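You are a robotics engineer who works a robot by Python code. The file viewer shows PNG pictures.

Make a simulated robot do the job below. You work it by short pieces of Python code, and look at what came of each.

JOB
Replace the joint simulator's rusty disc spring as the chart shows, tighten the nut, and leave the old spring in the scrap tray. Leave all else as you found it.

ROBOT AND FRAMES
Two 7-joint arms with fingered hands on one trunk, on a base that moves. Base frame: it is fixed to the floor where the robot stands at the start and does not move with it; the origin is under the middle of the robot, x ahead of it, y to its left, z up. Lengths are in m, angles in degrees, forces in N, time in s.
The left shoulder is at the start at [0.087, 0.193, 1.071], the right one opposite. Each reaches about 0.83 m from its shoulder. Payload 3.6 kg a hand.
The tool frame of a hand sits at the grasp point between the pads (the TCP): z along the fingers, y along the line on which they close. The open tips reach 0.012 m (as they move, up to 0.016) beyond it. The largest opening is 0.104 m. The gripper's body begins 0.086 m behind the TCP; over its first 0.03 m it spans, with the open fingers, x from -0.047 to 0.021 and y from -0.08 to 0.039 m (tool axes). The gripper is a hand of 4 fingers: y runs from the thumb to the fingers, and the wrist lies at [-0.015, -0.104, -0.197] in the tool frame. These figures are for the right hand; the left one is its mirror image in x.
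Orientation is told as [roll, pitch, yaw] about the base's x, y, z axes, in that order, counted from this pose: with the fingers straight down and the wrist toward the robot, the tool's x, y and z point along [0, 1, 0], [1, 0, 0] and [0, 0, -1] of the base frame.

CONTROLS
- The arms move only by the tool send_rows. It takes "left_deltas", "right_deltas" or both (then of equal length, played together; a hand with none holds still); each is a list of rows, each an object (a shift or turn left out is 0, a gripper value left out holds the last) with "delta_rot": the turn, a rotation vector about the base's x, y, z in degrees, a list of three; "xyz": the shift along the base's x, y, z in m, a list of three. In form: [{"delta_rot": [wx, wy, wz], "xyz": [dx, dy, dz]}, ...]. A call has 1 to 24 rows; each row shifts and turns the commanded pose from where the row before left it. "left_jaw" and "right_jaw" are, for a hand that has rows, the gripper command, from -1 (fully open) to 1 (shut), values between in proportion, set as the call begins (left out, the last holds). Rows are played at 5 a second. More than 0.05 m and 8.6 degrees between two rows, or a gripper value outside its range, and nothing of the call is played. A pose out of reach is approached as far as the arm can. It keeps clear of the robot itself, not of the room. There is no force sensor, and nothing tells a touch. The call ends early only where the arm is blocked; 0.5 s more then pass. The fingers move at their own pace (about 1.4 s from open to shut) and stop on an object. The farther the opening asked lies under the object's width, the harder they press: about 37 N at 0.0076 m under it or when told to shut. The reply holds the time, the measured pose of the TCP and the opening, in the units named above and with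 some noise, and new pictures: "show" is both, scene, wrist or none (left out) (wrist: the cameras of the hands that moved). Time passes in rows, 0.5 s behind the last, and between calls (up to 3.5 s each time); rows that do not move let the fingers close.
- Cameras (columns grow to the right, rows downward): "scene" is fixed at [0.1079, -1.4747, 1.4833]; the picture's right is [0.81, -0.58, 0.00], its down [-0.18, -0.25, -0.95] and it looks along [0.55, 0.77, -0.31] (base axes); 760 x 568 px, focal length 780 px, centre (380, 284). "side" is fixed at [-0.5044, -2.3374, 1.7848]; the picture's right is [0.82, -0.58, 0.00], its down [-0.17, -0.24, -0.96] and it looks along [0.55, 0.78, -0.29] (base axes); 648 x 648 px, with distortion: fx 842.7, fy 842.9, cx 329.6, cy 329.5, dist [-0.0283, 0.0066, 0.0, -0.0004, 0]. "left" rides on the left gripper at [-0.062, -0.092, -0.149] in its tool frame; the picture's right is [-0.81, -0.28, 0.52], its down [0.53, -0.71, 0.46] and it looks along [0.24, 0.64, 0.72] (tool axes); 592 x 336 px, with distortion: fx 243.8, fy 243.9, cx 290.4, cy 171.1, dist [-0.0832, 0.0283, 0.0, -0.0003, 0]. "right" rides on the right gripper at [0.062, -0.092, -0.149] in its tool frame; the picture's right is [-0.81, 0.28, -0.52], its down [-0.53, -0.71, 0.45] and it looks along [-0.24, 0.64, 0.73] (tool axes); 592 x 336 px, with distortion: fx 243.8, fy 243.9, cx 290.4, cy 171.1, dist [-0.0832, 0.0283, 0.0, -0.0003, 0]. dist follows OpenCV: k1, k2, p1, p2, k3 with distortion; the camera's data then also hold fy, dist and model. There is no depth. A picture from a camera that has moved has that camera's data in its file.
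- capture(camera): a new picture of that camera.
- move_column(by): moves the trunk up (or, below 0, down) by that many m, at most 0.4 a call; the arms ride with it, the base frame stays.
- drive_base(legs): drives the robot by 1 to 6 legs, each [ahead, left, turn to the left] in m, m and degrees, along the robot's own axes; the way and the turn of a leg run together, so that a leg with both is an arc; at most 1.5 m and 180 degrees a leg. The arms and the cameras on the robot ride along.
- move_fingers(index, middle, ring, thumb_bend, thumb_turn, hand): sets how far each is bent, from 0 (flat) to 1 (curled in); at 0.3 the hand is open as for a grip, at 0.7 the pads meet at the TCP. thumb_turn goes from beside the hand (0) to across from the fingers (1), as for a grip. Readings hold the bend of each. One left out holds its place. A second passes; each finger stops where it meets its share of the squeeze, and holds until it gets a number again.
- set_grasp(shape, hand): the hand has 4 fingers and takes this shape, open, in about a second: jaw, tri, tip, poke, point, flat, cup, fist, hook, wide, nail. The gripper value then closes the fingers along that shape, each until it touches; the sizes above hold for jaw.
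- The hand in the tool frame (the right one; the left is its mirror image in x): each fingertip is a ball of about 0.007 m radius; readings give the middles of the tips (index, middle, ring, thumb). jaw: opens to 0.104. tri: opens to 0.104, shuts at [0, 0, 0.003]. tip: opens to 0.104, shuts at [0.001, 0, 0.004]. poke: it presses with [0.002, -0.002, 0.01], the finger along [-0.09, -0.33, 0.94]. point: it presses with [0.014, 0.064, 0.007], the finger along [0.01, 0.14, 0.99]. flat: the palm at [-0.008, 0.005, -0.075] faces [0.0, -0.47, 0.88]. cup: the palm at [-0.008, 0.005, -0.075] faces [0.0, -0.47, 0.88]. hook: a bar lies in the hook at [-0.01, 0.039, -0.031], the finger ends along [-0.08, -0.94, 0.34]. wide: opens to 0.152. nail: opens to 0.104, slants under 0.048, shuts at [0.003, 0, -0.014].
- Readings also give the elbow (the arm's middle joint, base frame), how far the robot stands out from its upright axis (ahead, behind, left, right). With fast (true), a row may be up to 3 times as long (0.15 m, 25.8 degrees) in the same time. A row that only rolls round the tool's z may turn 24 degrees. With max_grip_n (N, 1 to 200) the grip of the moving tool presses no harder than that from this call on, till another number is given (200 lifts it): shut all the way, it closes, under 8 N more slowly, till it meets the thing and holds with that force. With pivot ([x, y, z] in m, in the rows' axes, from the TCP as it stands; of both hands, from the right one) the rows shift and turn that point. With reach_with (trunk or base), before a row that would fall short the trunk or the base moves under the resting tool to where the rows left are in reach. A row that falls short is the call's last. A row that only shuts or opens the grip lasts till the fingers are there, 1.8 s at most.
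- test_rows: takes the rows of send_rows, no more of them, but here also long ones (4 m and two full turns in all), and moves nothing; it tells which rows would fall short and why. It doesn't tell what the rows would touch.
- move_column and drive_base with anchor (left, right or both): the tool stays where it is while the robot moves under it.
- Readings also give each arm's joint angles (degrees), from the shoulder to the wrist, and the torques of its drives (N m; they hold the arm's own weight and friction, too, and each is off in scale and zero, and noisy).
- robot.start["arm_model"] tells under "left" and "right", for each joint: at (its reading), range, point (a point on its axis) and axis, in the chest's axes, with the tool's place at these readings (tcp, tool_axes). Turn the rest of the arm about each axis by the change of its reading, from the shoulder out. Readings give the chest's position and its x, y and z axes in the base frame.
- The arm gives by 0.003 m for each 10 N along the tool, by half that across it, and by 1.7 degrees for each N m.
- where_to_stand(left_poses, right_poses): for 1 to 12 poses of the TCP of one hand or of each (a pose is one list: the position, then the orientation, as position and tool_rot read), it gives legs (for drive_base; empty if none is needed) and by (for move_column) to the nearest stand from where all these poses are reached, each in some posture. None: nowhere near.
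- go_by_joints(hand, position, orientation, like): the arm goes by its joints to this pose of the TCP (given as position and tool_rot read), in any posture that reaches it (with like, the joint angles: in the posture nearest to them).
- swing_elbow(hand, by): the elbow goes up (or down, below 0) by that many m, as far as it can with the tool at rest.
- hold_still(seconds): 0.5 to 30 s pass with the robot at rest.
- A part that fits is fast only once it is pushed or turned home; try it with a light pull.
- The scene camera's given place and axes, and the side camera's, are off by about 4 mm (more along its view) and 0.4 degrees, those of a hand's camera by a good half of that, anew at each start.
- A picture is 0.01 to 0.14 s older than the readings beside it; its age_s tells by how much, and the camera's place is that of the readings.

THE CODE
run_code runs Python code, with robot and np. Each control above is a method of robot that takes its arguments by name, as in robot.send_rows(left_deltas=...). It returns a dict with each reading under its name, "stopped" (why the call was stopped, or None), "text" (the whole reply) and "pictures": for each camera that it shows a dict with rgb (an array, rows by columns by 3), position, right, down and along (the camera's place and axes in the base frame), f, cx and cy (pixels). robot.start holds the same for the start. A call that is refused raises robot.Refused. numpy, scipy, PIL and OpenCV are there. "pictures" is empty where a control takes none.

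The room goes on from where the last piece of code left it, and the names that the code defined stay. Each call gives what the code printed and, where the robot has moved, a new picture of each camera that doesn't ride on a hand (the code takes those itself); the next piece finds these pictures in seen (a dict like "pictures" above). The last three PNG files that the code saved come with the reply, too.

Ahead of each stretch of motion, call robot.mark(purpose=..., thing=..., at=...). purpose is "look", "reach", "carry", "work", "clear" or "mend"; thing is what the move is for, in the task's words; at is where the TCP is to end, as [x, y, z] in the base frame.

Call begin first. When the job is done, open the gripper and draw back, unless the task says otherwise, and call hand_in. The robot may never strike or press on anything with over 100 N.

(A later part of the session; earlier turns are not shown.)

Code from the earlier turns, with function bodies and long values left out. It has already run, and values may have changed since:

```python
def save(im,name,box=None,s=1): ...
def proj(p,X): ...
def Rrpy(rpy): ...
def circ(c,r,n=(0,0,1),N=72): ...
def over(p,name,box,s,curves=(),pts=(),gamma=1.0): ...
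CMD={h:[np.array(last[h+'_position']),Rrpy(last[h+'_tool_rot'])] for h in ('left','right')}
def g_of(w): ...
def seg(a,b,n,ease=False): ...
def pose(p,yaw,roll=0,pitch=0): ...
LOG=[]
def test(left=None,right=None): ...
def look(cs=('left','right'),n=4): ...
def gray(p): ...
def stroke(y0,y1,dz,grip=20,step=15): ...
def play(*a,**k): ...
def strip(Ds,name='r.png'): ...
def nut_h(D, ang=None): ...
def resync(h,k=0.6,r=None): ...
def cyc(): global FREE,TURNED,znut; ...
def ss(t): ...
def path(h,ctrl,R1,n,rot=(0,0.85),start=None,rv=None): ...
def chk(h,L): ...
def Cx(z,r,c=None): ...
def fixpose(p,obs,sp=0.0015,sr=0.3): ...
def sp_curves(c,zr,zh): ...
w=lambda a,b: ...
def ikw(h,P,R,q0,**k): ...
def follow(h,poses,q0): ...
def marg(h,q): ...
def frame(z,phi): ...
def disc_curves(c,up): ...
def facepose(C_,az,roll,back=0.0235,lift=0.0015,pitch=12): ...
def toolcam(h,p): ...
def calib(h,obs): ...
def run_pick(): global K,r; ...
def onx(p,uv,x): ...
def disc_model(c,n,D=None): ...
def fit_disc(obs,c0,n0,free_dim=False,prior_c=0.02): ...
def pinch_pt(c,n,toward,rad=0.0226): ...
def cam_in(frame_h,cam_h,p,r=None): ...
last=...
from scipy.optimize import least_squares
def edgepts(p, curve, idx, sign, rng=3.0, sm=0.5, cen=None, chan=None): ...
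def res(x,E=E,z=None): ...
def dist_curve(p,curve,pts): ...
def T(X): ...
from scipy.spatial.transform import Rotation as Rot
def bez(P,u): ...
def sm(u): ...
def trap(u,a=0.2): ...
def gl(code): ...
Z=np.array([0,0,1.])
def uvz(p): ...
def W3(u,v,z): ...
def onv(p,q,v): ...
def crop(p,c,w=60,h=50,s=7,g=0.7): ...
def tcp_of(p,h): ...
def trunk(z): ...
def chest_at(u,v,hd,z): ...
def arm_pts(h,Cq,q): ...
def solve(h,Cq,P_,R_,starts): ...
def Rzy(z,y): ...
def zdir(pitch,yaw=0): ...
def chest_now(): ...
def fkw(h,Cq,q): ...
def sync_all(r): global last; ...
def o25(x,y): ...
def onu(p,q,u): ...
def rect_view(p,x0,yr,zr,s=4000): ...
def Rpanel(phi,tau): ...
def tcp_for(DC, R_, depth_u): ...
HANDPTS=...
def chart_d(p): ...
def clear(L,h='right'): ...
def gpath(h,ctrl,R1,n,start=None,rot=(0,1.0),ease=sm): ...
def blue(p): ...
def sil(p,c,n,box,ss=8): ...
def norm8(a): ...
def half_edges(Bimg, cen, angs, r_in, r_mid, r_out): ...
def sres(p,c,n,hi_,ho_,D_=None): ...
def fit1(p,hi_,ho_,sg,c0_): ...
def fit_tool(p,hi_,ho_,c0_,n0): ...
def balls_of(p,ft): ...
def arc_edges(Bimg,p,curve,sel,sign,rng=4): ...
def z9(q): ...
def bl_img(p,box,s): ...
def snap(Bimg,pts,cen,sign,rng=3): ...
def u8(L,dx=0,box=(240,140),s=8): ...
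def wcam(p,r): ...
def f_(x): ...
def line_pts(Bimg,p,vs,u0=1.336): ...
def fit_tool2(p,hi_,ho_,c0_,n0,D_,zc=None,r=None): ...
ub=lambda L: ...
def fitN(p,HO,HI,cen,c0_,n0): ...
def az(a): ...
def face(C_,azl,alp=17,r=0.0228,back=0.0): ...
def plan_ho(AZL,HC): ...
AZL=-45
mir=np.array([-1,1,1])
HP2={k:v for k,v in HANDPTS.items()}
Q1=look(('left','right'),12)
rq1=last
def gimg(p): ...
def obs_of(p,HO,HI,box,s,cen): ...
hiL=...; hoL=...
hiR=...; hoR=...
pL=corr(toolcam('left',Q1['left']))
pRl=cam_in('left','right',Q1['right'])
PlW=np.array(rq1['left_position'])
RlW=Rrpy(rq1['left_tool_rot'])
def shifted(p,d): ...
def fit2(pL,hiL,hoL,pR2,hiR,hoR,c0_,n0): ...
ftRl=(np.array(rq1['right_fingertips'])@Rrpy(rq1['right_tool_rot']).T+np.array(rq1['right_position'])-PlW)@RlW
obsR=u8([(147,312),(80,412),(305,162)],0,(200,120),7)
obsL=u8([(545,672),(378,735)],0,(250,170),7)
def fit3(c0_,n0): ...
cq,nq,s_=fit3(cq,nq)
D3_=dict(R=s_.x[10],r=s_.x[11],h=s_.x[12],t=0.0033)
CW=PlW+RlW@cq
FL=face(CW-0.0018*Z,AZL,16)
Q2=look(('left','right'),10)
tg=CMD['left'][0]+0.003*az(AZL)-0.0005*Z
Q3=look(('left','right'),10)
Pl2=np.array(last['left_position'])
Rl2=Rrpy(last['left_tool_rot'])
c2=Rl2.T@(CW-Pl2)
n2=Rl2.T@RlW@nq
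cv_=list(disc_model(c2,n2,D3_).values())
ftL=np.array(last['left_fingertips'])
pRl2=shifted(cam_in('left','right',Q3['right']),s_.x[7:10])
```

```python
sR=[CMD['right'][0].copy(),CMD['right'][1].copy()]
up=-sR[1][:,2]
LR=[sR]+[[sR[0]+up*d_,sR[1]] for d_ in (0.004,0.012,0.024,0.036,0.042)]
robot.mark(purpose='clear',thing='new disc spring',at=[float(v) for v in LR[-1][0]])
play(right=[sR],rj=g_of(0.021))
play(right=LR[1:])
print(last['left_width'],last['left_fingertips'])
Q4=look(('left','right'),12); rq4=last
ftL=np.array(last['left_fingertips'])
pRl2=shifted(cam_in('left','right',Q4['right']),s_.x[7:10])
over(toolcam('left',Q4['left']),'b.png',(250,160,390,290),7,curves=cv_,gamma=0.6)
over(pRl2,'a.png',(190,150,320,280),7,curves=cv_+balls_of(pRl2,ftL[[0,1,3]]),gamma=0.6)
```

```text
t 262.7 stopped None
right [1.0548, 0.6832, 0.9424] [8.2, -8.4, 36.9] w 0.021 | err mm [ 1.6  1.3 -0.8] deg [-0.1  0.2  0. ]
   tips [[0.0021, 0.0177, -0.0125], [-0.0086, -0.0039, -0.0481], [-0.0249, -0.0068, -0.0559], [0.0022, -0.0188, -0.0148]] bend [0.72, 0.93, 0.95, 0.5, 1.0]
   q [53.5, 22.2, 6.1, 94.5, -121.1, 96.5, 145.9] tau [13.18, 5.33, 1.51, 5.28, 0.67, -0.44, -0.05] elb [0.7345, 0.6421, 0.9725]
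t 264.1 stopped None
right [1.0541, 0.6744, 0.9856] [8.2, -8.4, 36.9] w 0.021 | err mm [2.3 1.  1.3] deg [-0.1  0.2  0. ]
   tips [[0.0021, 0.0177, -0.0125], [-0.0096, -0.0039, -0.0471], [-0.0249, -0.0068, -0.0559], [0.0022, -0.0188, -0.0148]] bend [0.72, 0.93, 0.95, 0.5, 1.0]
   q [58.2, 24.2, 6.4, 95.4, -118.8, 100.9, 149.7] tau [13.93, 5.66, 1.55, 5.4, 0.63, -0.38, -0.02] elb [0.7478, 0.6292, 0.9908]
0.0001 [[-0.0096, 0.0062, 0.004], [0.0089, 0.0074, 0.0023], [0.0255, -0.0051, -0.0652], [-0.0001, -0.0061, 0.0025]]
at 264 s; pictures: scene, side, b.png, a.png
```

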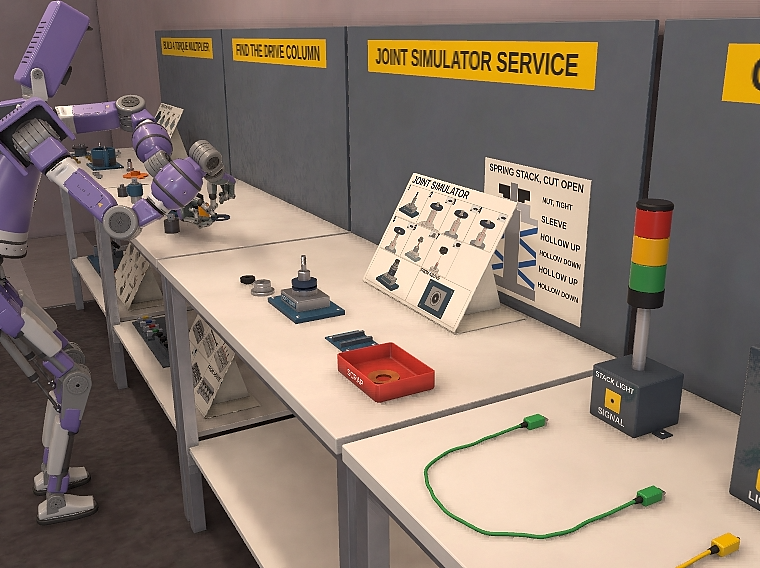

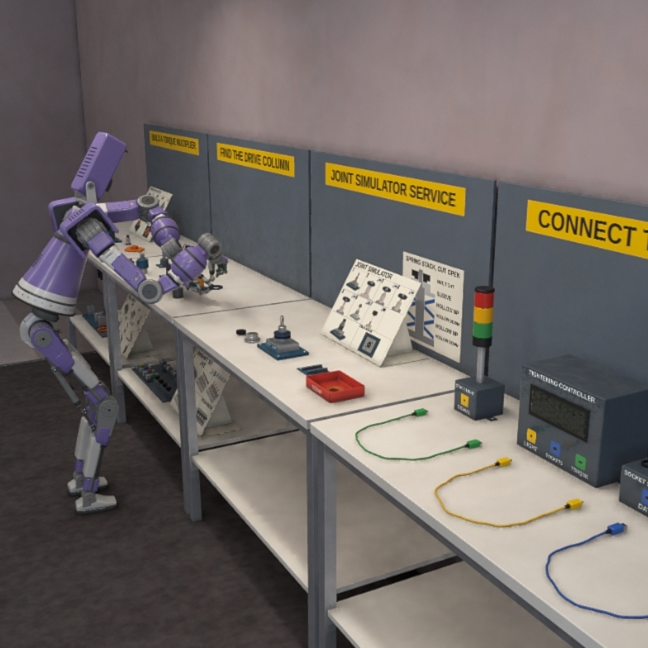

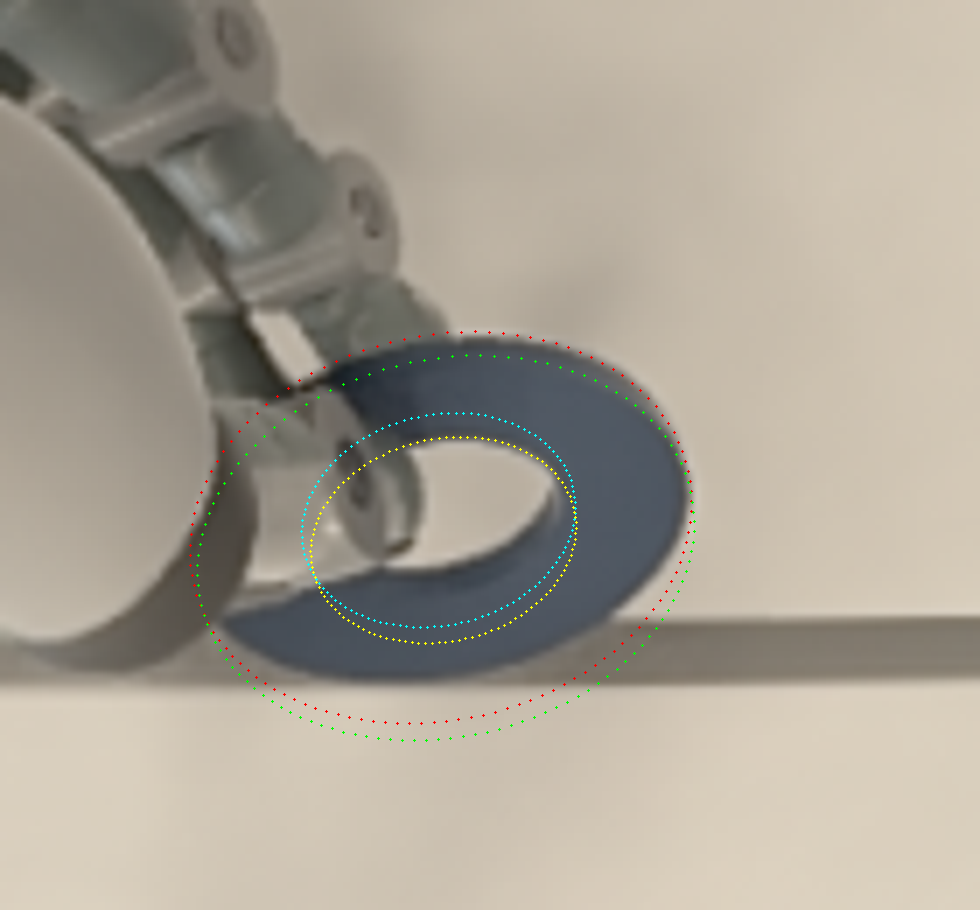

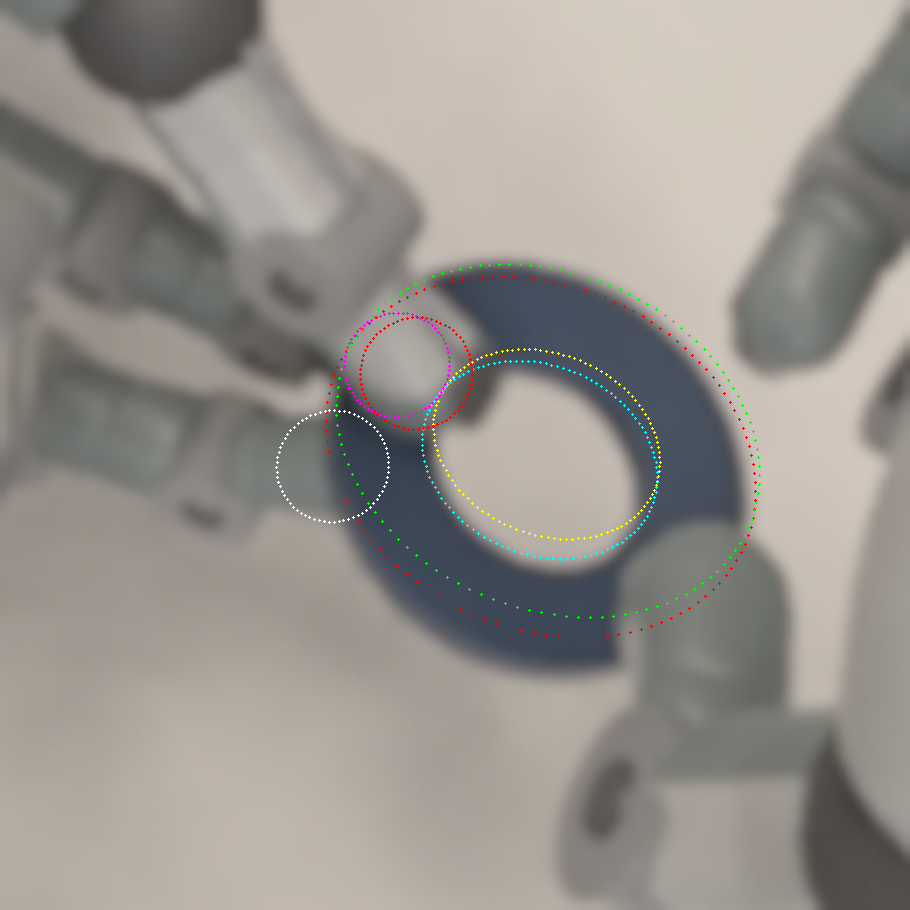

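```python
HOL=[(335,370),(380,350),(470,336),(520,338),(580,358),(630,392),(668,435),(688,490),(680,540),(650,585),(600,622),(235,640),(280,662)]
HIL=[(425,447),(460,443),(500,447),(540,465),(553,495),(540,525),(505,552),(460,567),(420,571)]
hiL,hoL=obs_of(Q4['left'],HOL,HIL,(250,160),7,(440,510))
hiR,hoR=obs_of(Q4['right'],[(445,275),(480,262),(530,257),(590,275),(650,310),(700,365),(732,430),(742,490),(335,505),(355,560),(400,620),(460,660),(530,678),(600,672)],[(510,372),(550,380),(595,410),(625,450),(637,500),(620,550),(570,572),(520,568),(475,540),(440,495),(430,460)],(190,150),7,(535,470))
def fit4(pL,hiL,hoL,pr0,hiR,hoR,c0_,n0,D_):
    e1=np.cross(n0,[1,0,0]); e1/=np.linalg.norm(e1); e2=np.cross(n0,e1)
    def nn(x): n=n0+x[3]*e1+x[4]*e2; return n/np.linalg.norm(n)
    def f_(x):
        a,b=sres(pL,x[:3],nn(x),hiL,hoL,D_); c,d=sres(shifted(pr0,x[7:10]),x[:3],nn(x),hiR,hoR,D_)
        return np.r_[a-x[5],b+x[5],c-x[6],d+x[6],x[7:10]/0.001*0.4,x[5:7]*0.2]
    s=least_squares(f_,list(c0_)+[0]*7,x_scale=[1e-3]*3+[.02,.02,.3,.3]+[1e-3]*3); return s.x[:3],nn(s.x),s
cL,nL,s4=fit4(pL,hiL,hoL,pRl2,hiR,hoR,c2,n2,D3_); print(np.round(cL,4),np.round(nL,3),np.round(s4.x[5:],4),np.std(s4.fun))
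for f in ftL[[0,1,3]]:
    d_=f-cL; print('r',round(np.linalg.norm(d_-nL*(d_@nL)),4),'h',round(d_@nL,4))
cv_=list(disc_model(cL,nL,D3_).values())
over(toolcam('left',Q4['left']),'b.png',(250,160,390,290),7,curves=cv_,gamma=0.6)
over(shifted(pRl2,s4.x[7:10]),'a.png',(190,150,320,280),7,curves=cv_+balls_of(pRl2,ftL[[0,1,3]]),gamma=0.6)
```

```text
[-0.0008 -0.0042  0.0241] [-0.065  0.97   0.233] [1.1466 0.761  0.0007 0.0003 0.0002] 0.29086031086491254
r 0.0236 h 0.006
r 0.0259 h 0.0056
r 0.0206 h -0.0069
at 264 s; pictures: b.png, a.png
```

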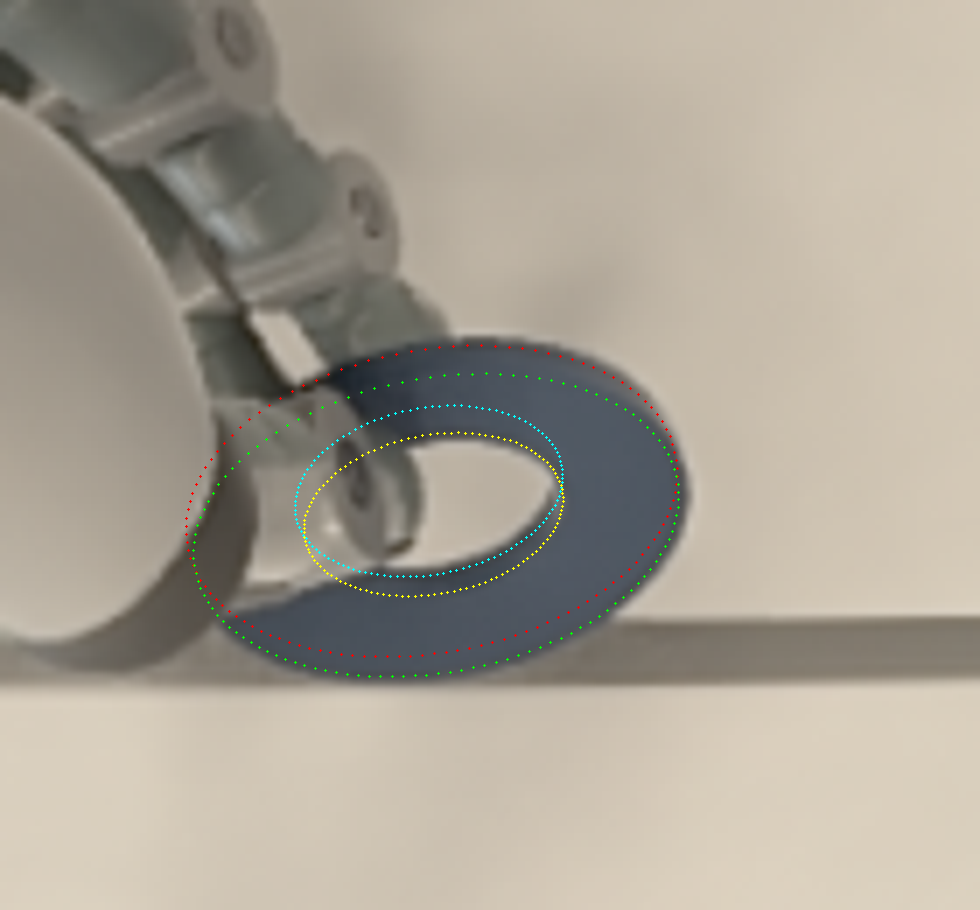

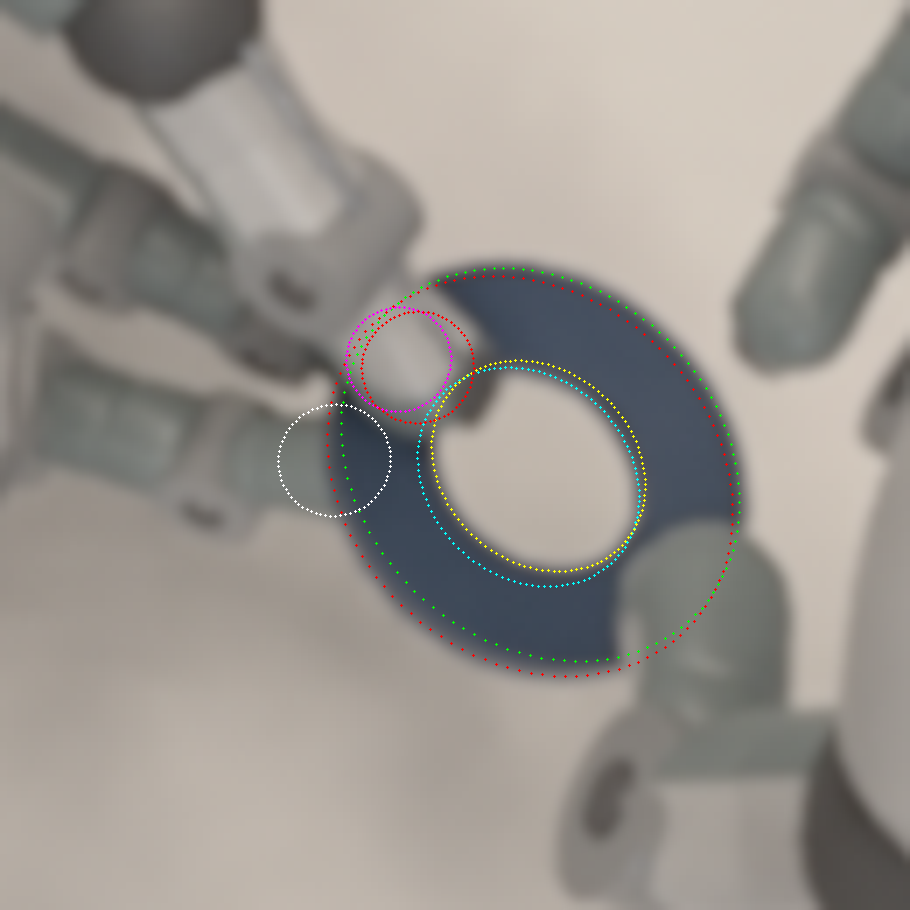

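```python
q_l=np.array(last['left_joint angles']); q_r=np.array(last['right_joint angles']); print(q_l,q_r,last['robot x, y, heading'],last['chest position'])
STUD=np.array([0.9495,-0.0003,0])
RfixL=Rot.align_vectors([[0,np.cos(0.2),np.sin(0.2)]],[nL])[0].as_matrix()
def lpose(C_,azl,tilt=0):
    d=az(azl); a_=0.2+np.radians(tilt); R_=Rzy(np.cos(a_)*d-np.sin(a_)*Z,-Z)@RfixL
    return [np.array(C_)-R_@cL,R_]
print(lpose(STUD,-45)[1]@nL)
for bv in (0.0,0.1,0.2):
    Cq=chest_at(0.438,bv,0,1.217)
    out=[]
    for azl in (-45,-60):
        o=solve('left',Cq,*lpose(STUD+[0,0,0.967],azl),[q_l]); out.append((round(o[0][0]),np.round(o[0][1]).tolist()) if o else None)
    print(bv,out)
    rng_=[]
    for sg in (1,-1):
        q=solve('left',Cq,*pose(STUD+[0,0,0.997],-70),[[140,40,-110,115,70,-60,10]])[0][1]; y=-70
        while abs(y+70)<200:
            o=solve('left',Cq,*pose(STUD+[0,0,0.997],y+sg*10),[q])
            if not o: break
            y+=sg*10; q=o[0][1]
        rng_.append(y)
    o=solve('right',Cq,*pose([0.91,-0.23,1.01],35),[q_r]); print('  left yaw range',rng_,'right watch',(round(o[0][0]),np.round(o[0][1]).tolist()) if o else None)
for i in (5,10,15,20,23): print(LOG[i]['clock'],LOG[i]['left_tool_rot'],LOG[i]['left_joint angles'],LOG[i]['right_joint angles'])
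```

```text
[ 121.9   -0.1 -117.7   94.3   55.5  -43.  -106.1] [  58.2   24.2    6.4   95.4 -118.8  100.9  149.7] [0.5643, 0.9905, -9.6] [0.6052, 0.9813, 1.2177]
[-0.  0. -1.]
0.0 [(4, [142.0, 61.0, -143.0, 126.0, 64.0, -22.0, -146.0]), None]
  left yaw range [110, -220] right watch None
0.1 [(15, [133.0, 44.0, -132.0, 127.0, 43.0, -30.0, -113.0]), (4, [141.0, 41.0, -143.0, 119.0, 80.0, -11.0, -159.0])]
  left yaw range [110, -220] right watch (6, [58.0, 26.0, 0.0, 113.0, -127.0, 109.0, 164.0])
0.2 [(23, [127.0, 26.0, -122.0, 121.0, 42.0, -40.0, -102.0]), (16, [134.0, 27.0, -131.0, 116.0, 57.0, -19.0, -127.0])]
  left yaw range [80, -170] right watch (7, [56.0, 34.0, 10.0, 104.0, -120.0, 108.0, 152.0])
26.1 [0.4, -0.2, -160.0] [117.8, 27.0, -98.4, 63.3, 129.2, -101.1, -114.6] [87.5, 49.5, -56.2, 117.0, -111.8, 73.1, -162.2]
51.5 [0.2, -0.1, 80.5] [132.7, 17.7, -117.0, 92.3, 93.1, -103.2, 156.0] [86.0, 49.4, -56.2, 116.5, -112.5, 72.6, -162.6]
77.0 [0.4, -0.1, 170.3] [118.2, 18.6, -101.2, 57.9, 122.0, -113.1, -140.1] [86.0, 49.4, -56.3, 116.5, -112.5, 72.5, -162.6]
97.3 [0.0, -0.1, -69.8] [123.1, 80.7, -116.2, 92.2, 126.8, -53.0, -68.4] [86.7, 49.5, -56.3, 116.7, -112.1, 72.7, -162.4]
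105.8 [-0.2, 0.0, -69.9] [134.3, 52.6, -112.1, 105.5, 111.1, -45.6, -17.6] [85.6, 49.4, -56.6, 116.3, -112.7, 72.1, -162.7]
at 264 s; pictures: none, as the robot has not moved
```

```python
bx,by,bh=last['robot x, y, heading']; HOME=W3(0.438,0.12,0)
Rz_=Rot.from_euler('z',bh+7.5,degrees=True).as_matrix()
def here(ps): return [np.array([bx,by,0])+Rz_@(ps[0]-HOME),Rz_@ps[1]]
TL=here(lpose(STUD+[0,0,1.03],-45)); TR=here(pose([0.91,-0.23,1.05],35))
print(uvz(TL[0]),uvz(TR[0]))
s=CMD['left']
LL=gpath('left',[s[0]+0.06*Z-0.03*az(-45),TL[0]+[0,-0.08,0.01],TL[0]],TL[1],10)
LR=gpath('right',[CMD['right'][0]+0.06*Z,TR[0]],TR[1],10,ease=lambda u:1-(1-u)**2)
chk('left',LL); chk('right',LR)
for (p_,R_),(p2,R2) in zip(LL,LR):
    dc=p_+R_@cL
    lowl=min((p_+R_@(np.array(c)*mir))[2]-r for c,r in HP2.values())
    dmin=min(np.linalg.norm(p_+R_@(np.array(c)*mir)-p2-R2@np.array(c2))-r-r2 for c,r in HP2.values() for c2,r2 in HANDPTS.values())
    ds=min(np.linalg.norm((uvz(p_+R_@(np.array(c)*mir))-[0.853,1.008,0.925]))-r-0.032 for c,r in HP2.values())
    print(np.round(uvz(dc),3),'low',round(lowl,3),'sock',round(ds,3),'gap',round(dmin,3),'Rtip above disc',round(p2[2]+0.007-dc[2],3))
t_=test(left=LL,right=LR)
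```

```text
[0.91626256 1.05830636 1.03156452] [0.91568936 0.80847192 1.05      ]
max step 0.0392 0.61 10
max step 0.0209 1.59 10
[0.964 0.83  0.952] low 0.903 sock 0.058 gap 0.027 Rtip above disc 0.06
[0.96  0.837 0.965] low 0.916 sock 0.054 gap 0.034 Rtip above disc 0.062
[0.954 0.853 0.982] low 0.933 sock 0.047 gap 0.046 Rtip above disc 0.056
[0.95  0.879 1.   ] low 0.95 sock 0.04 gap 0.064 Rtip above disc 0.046
[0.945 0.913 1.015] low 0.964 sock 0.035 gap 0.089 Rtip above disc 0.036
[0.942 0.95  1.025] low 0.974 sock 0.029 gap 0.121 Rtip above disc 0.028
[0.939 0.986 1.031] low 0.979 sock 0.035 gap 0.155 Rtip above disc 0.025
[0.936 1.015 1.032] low 0.98 sock 0.048 gap 0.183 Rtip above disc 0.025
[0.934 1.034 1.031] low 0.979 sock 0.058 gap 0.201 Rtip above disc 0.026
[0.933 1.041 1.03 ] low 0.978 sock 0.062 gap 0.207 Rtip above disc 0.027
every row is in reach
left fingertips at the last pose, as now bent (base frame): [[1.056, 0.935, 1.024], [1.04, 0.925, 1.025], [0.992, 0.968, 1.053], [1.05, 0.928, 1.038]]
right fingertips at the last pose, as now bent (base frame): [[1.028, 0.694, 1.063], [1.016, 0.673, 1.097], [1.022, 0.658, 1.106], [0.997, 0.674, 1.065]]
at 264 s; pictures: scene, side
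```

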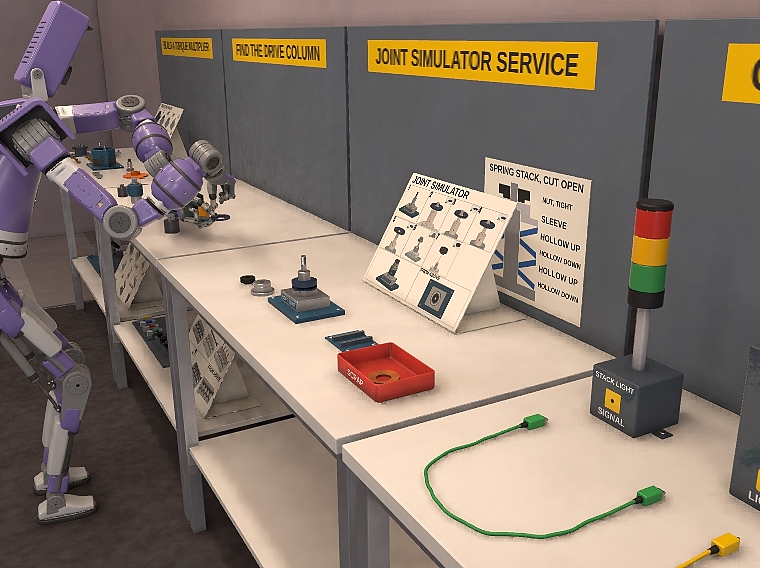

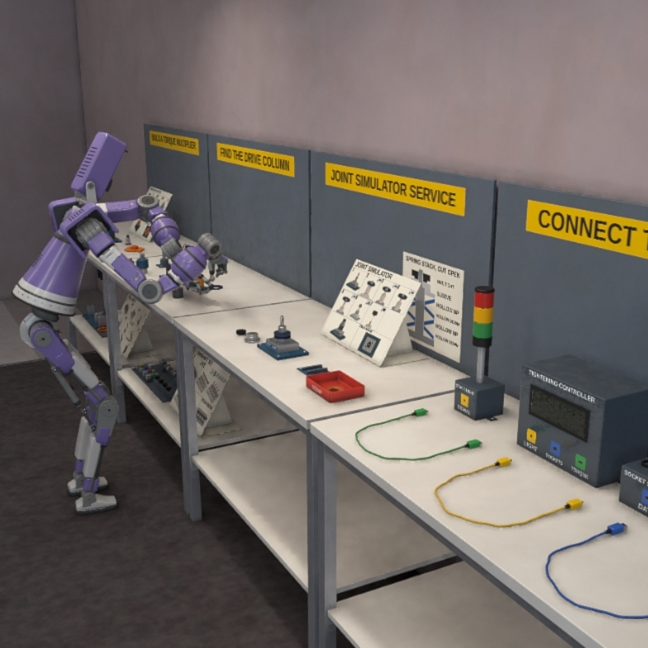

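```python
TL=here(lpose(STUD+[0,0,1.04],-45)); TR=here(pose([0.91,-0.23,1.055],35))
LL=gpath('left',[s[0]+0.065*Z-0.03*az(-45),TL[0]+[0,-0.08,0.005],TL[0]],TL[1],11)
LR=gpath('right',[CMD['right'][0]+0.07*Z,TR[0]],TR[1],11,ease=lambda u:1-(1-u)**2)
robot.mark(purpose='carry',thing='new disc spring',at=[float(v) for v in TL[0]])
play(left=LL,right=LR)
Q5=look(('left',),10)
over(toolcam('left',Q5['left']),'b.png',(250,160,390,290),7,curves=list(disc_model(cL,nL,D3_).values()),gamma=0.6)
```

```text
t 266.8 stopped None
left [1.0453, 0.9305, 1.0415] [14.5, 75.7, 139.5] w 0.0001 | err mm [-1.3  0.8 -0.1] deg [ 0.4  0.1 -0.1]
   tips [[-0.0096, 0.0062, 0.004], [0.0089, 0.0074, 0.0023], [0.0255, -0.0042, -0.0647], [-0.0001, -0.0061, 0.0025]] bend [0.7, 0.7, 1.0, 0.7, 1.0]
   q [140.3, 43.8, -124.5, 129.8, 61.9, -35.5, -122.6] tau [11.48, -0.89, 6.53, 0.16, -0.52, 0.31, -0.02] elb [0.9083, 1.3265, 1.3029]
right [1.0143, 0.6843, 1.0571] [0.0, 0.0, 32.9] w 0.021 | err mm [0.9 2.3 2.1] deg [0. 0. 0.]
   tips [[0.0021, 0.0177, -0.0125], [-0.0096, -0.0039, -0.0471], [-0.0249, -0.0068, -0.0559], [0.0022, -0.0188, -0.0148]] bend [0.72, 0.93, 0.95, 0.5, 1.0]
   q [64.7, 36.2, -5.3, 111.2, -115.4, 105.5, 170.3] tau [13.21, 5.01, 3.8, 3.21, 0.31, -0.52, -0.05] elb [0.7425, 0.5777, 1.039]
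at 267 s; pictures: scene, side, b.png
```

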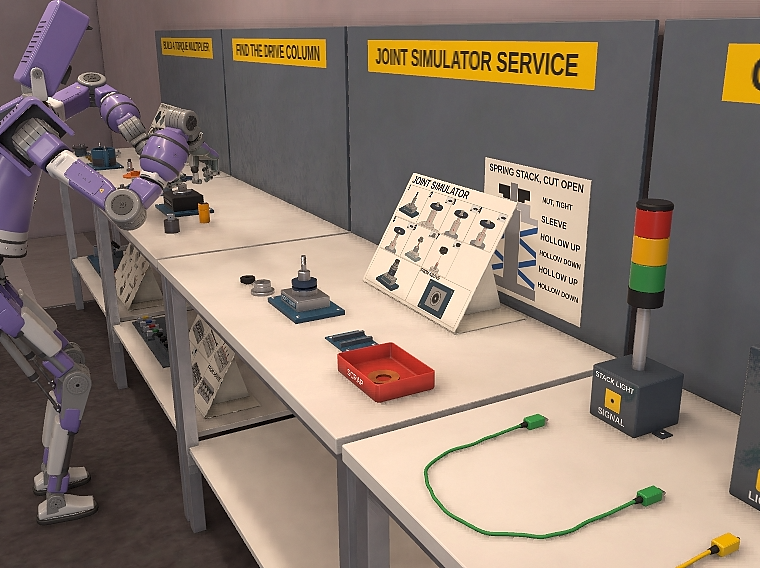

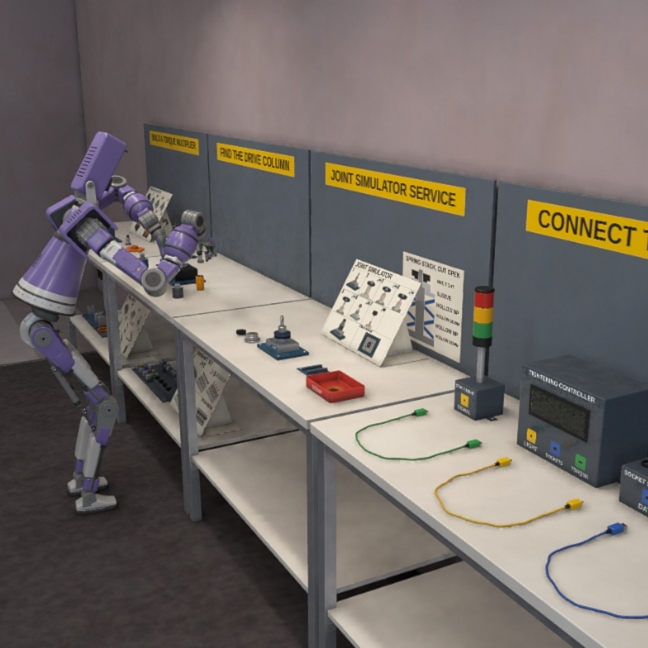

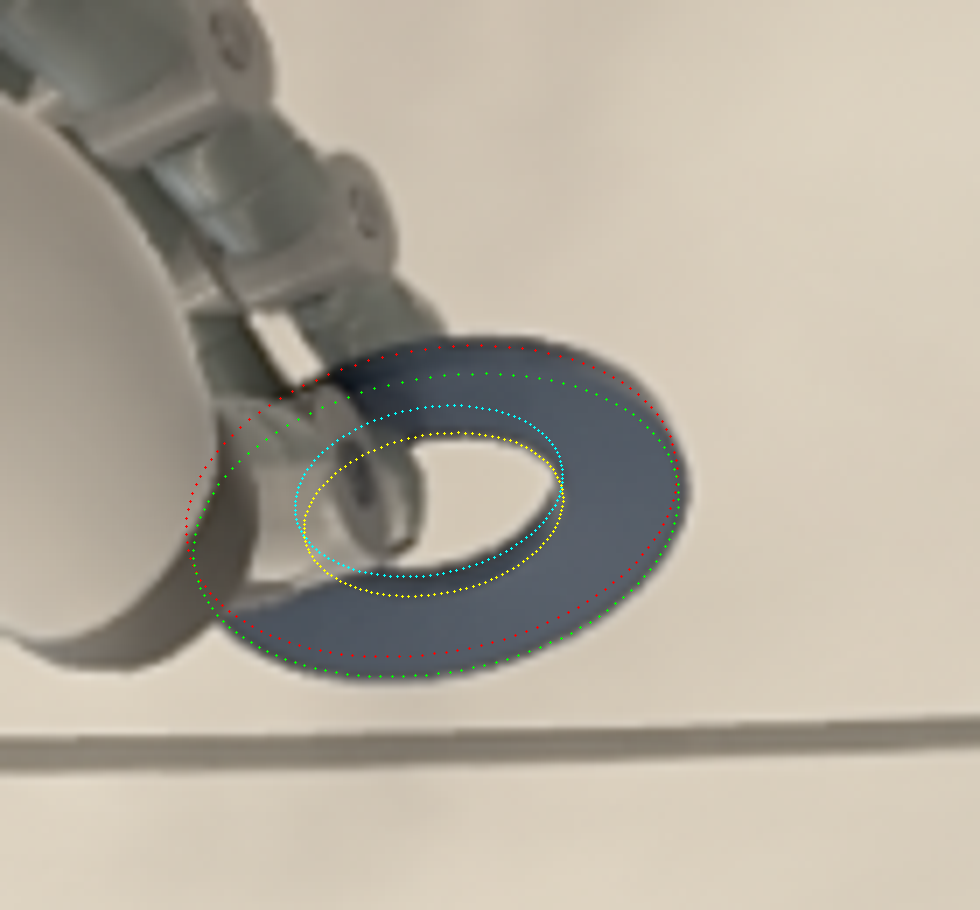

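```python
dW=HOME[:2]-np.array([bx,by]); a_=np.radians((bh-7.5)/2)
leg=[float(dW@[np.cos(a_),np.sin(a_)]),float(dW@[-np.sin(a_),np.cos(a_)]),float(-7.5-bh)]; print(leg)
robot.mark(purpose='carry',thing='new disc spring',at=[0.93,0.02,1.04])
r_=robot.drive_base(legs=[leg])
sync_all(r_); print(r_['stopped'],r_['clock'],r_['left_width'],r_['left_fingertips'])
bx,by,bh=r_['robot x, y, heading']; print(uvz([bx,by,0]),bh)
Pl_=np.array(r_['left_position']); Rl_=Rrpy(r_['left_tool_rot']); print('disc',Pl_+Rl_@cL,Rl_@nL,r_['right_position'],r_['right_tool_rot'])
Q6=look(('left','right'),12); rq6=last
def stack_curves(c=STUD): return [circ([c[0],c[1],0.968],0.013),circ([c[0],c[1],1.0045],0.006),circ([c[0],c[1],0.9465],0.0283)]
over(toolcam('left',Q6['left']),'b.png',(250,90,420,290),6,curves=list(disc_model(cL,nL,D3_).values())+[(v-Pl_)@Rl_ for v in stack_curves()],gamma=0.6)
save(Q6['right']['rgb'],'a.png',s=2.5)
```

```text
[0.024958855709757855, -0.9353817613813529, 2.0999999999999996]
None 275.3 0.0001 [[-0.0074, 0.0062, 0.0036], [0.0089, 0.0074, 0.0023], [0.0255, -0.0042, -0.0647], [-0.0001, -0.0061, 0.0025]]
[0.43930618 0.1360045  0.        ] -7.7
disc [0.94981106 0.01403908 1.03987135] [ 0.00195988 -0.00030747 -0.99999803] [0.9117, -0.2135, 1.0563] [0.0, -0.1, 34.9]
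at 275 s; pictures: scene, side, b.png, a.png
```

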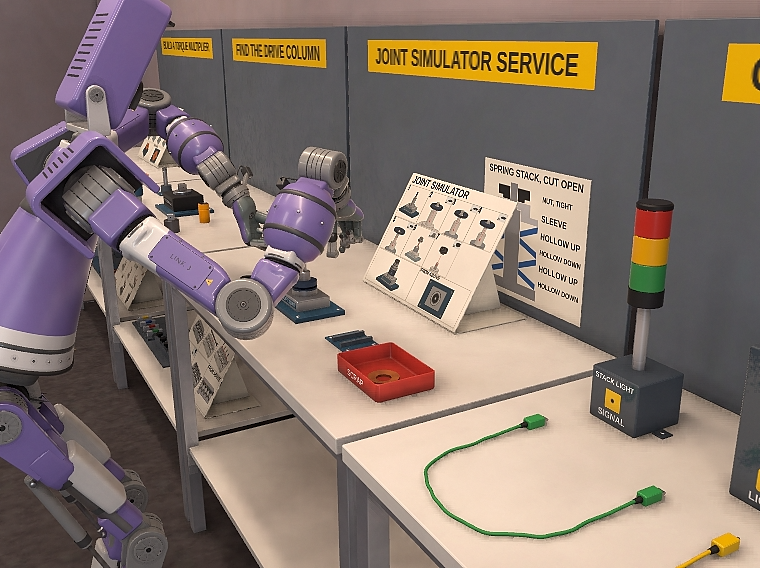

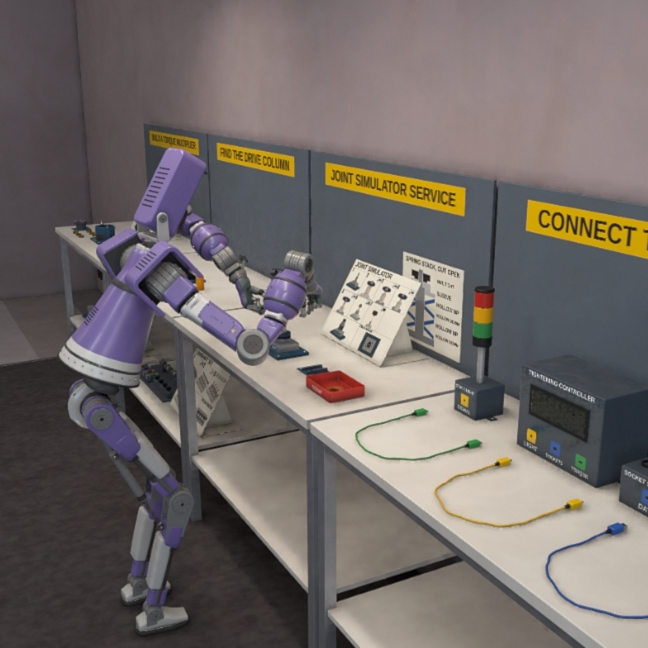

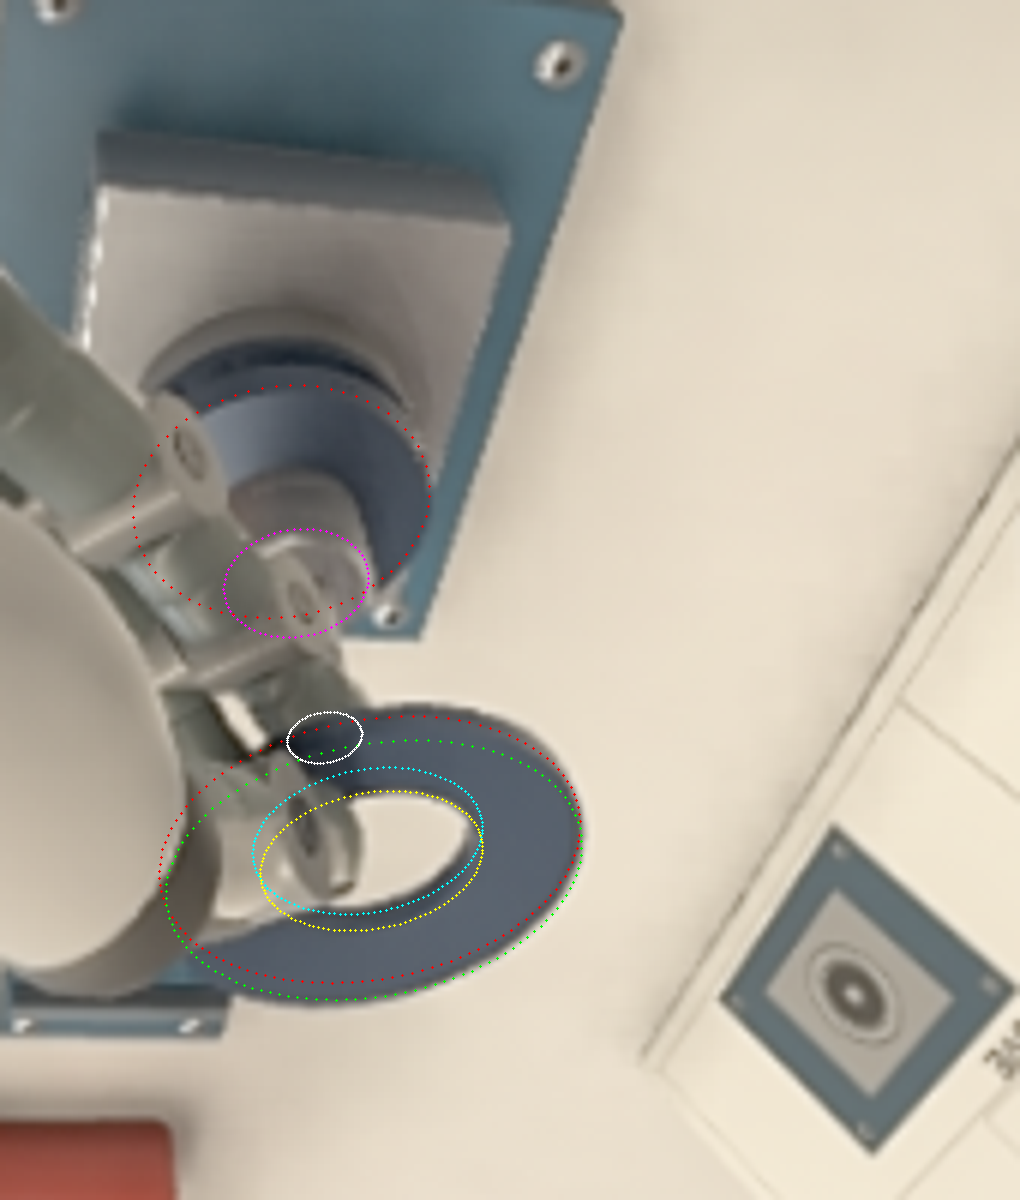

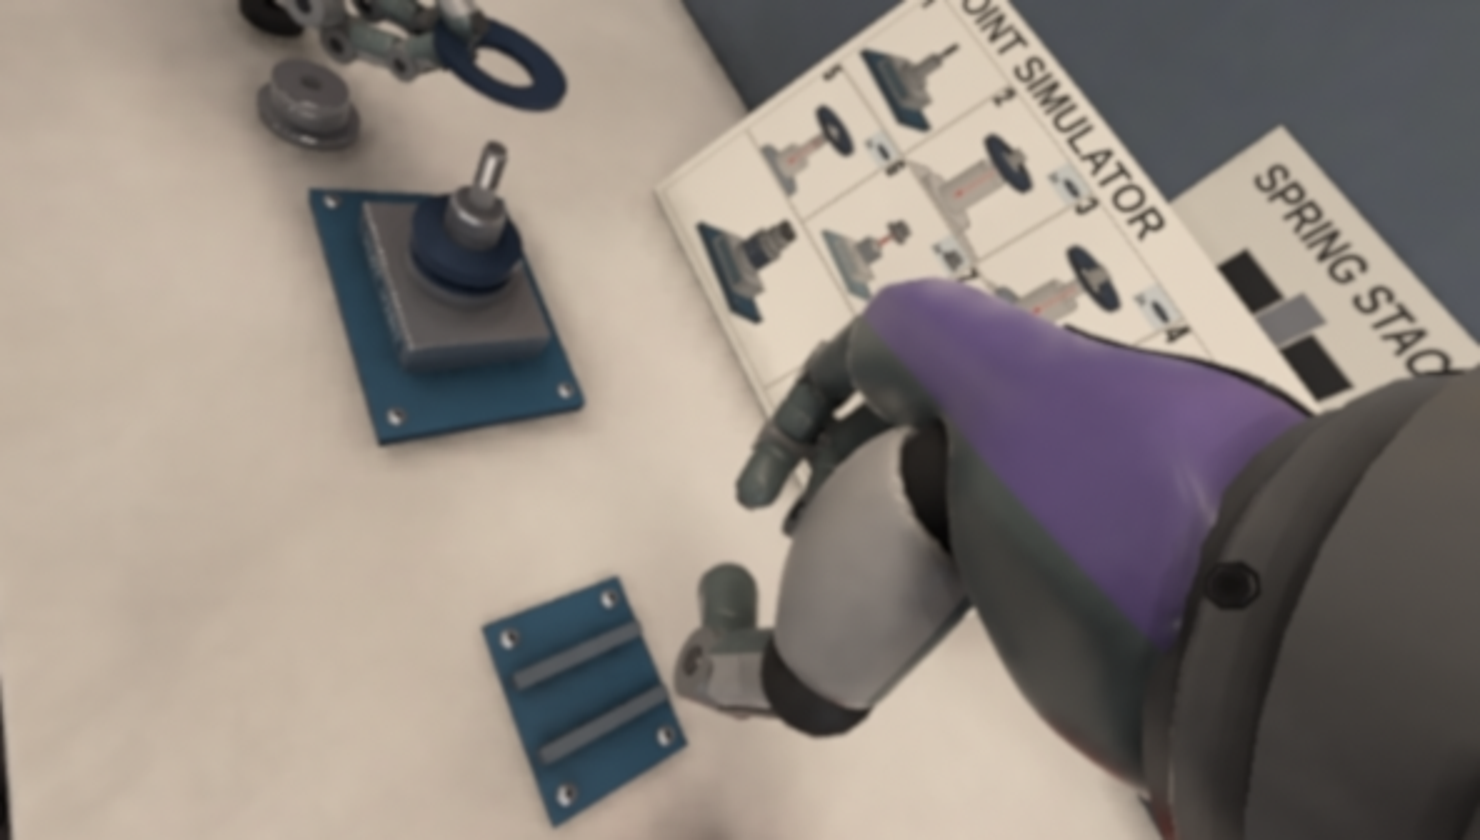

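```python
TL=lpose(STUD+[0,0,0.981],-45); TR=pose([0.909,-0.23,1.009],35)
s=CMD['left']; off=TL[0]-s[0]
LL=[]
for i in range(1,12):
    u=i/11; p_=s[0]+np.r_[off[:2]*sm(u/0.4),off[2]*sm(u)]
    LL.append([p_,Rot.from_rotvec(Rot.from_matrix(TL[1]@s[1].T).as_rotvec()*sm(u/0.4)).as_matrix()@s[1]])
print([np.round(p_+R_@cL,4).tolist() for p_,R_ in LL])
LR=gpath('right',[TR[0]],TR[1],11)
t_=test(left=LL,right=LR)
if 'every row is in reach' in (t_ if isinstance(t_,str) else t_['text']):
    robot.mark(purpose='carry',thing='new disc spring',at=[float(v) for v in TL[0]])
    play(left=LL,right=LR)
    Q7=look(('left','right'),14); rq7=last
    Pl_=np.array(last['left_position']); Rl_=Rrpy(last['left_tool_rot']); print('disc',Pl_+Rl_@cL,Rl_@nL)
    over(toolcam('left',Q7['left']),'b.png',(270,170,370,280),10,gamma=0.6)
    uv=proj(Q7['right'],np.array([[0.9495,0,0.975]]))[0]; bxr=(int(uv[0])-45,int(uv[1])-40,int(uv[0])+35,int(uv[1])+35); print(bxr)
    over(Q7['right'],'a.png',bxr,13,gamma=0.6)
```

```text
[[0.9498, 0.0122, 1.0385], [0.9497, 0.0078, 1.0347], [0.9496, 0.0031, 1.0291], [0.9495, 0.0, 1.0222], [0.9495, -0.0003, 1.0144], [0.9495, -0.0003, 1.0064], [0.9495, -0.0003, 0.9987], [0.9495, -0.0003, 0.9917], [0.9495, -0.0003, 0.9861], [0.9495, -0.0003, 0.9824], [0.9495, -0.0003, 0.981]]
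every row is in reach
left fingertips at the last pose, as now bent (base frame): [[0.942, 0.022, 0.974], [0.928, 0.013, 0.975], [0.878, 0.055, 1.002], [0.938, 0.016, 0.988]]
right fingertips at the last pose, as now bent (base frame): [[0.921, -0.218, 1.022], [0.91, -0.24, 1.056], [0.916, -0.255, 1.065], [0.891, -0.24, 1.024]]
t 278.0 stopped None
left [0.9339, 0.0204, 0.9806] [15.5, 76.2, 142.8] w 0.0001 | err mm [-0.2  1.7 -2. ] deg [-0.1 -0.2  0.2]
   tips [[-0.0081, 0.0065, 0.0038], [0.009, 0.006, 0.0032], [0.0255, -0.0042, -0.0647], [-0.0001, -0.0061, 0.0025]] bend [0.7, 0.7, 1.0, 0.7, 1.0]
   q [127.5, 40.9, -122.8, 126.8, 45.7, -37.1, -113.7] tau [12.0, -0.11, 6.72, 0.92, -0.37, 0.35, -0.08] elb [0.8107, 0.4083, 1.256]
right [0.9083, -0.2312, 1.009] [0.0, -0.1, 34.9] w 0.021 | err mm [-0.7 -1.2  0. ] deg [ 0.1 -0.1 -0.1]
   tips [[0.0021, 0.0177, -0.0125], [-0.0096, -0.0039, -0.0471], [-0.0249, -0.0068, -0.0559], [0.0022, -0.0188, -0.0148]] bend [0.72, 0.93, 0.95, 0.5, 1.0]
   q [56.0, 37.6, -2.8, 110.5, -116.7, 99.5, 164.6] tau [12.07, 6.8, 3.45, 3.58, 0.27, -0.63, -0.12] elb [0.6165, -0.3325, 1.0158]
disc [0.94937949 0.00147211 0.97911523] [ 0.00309893 -0.00167923 -0.99999379]
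(151, -3, 231, 72)
at 278 s; pictures: scene, side, b.png, a.png
```

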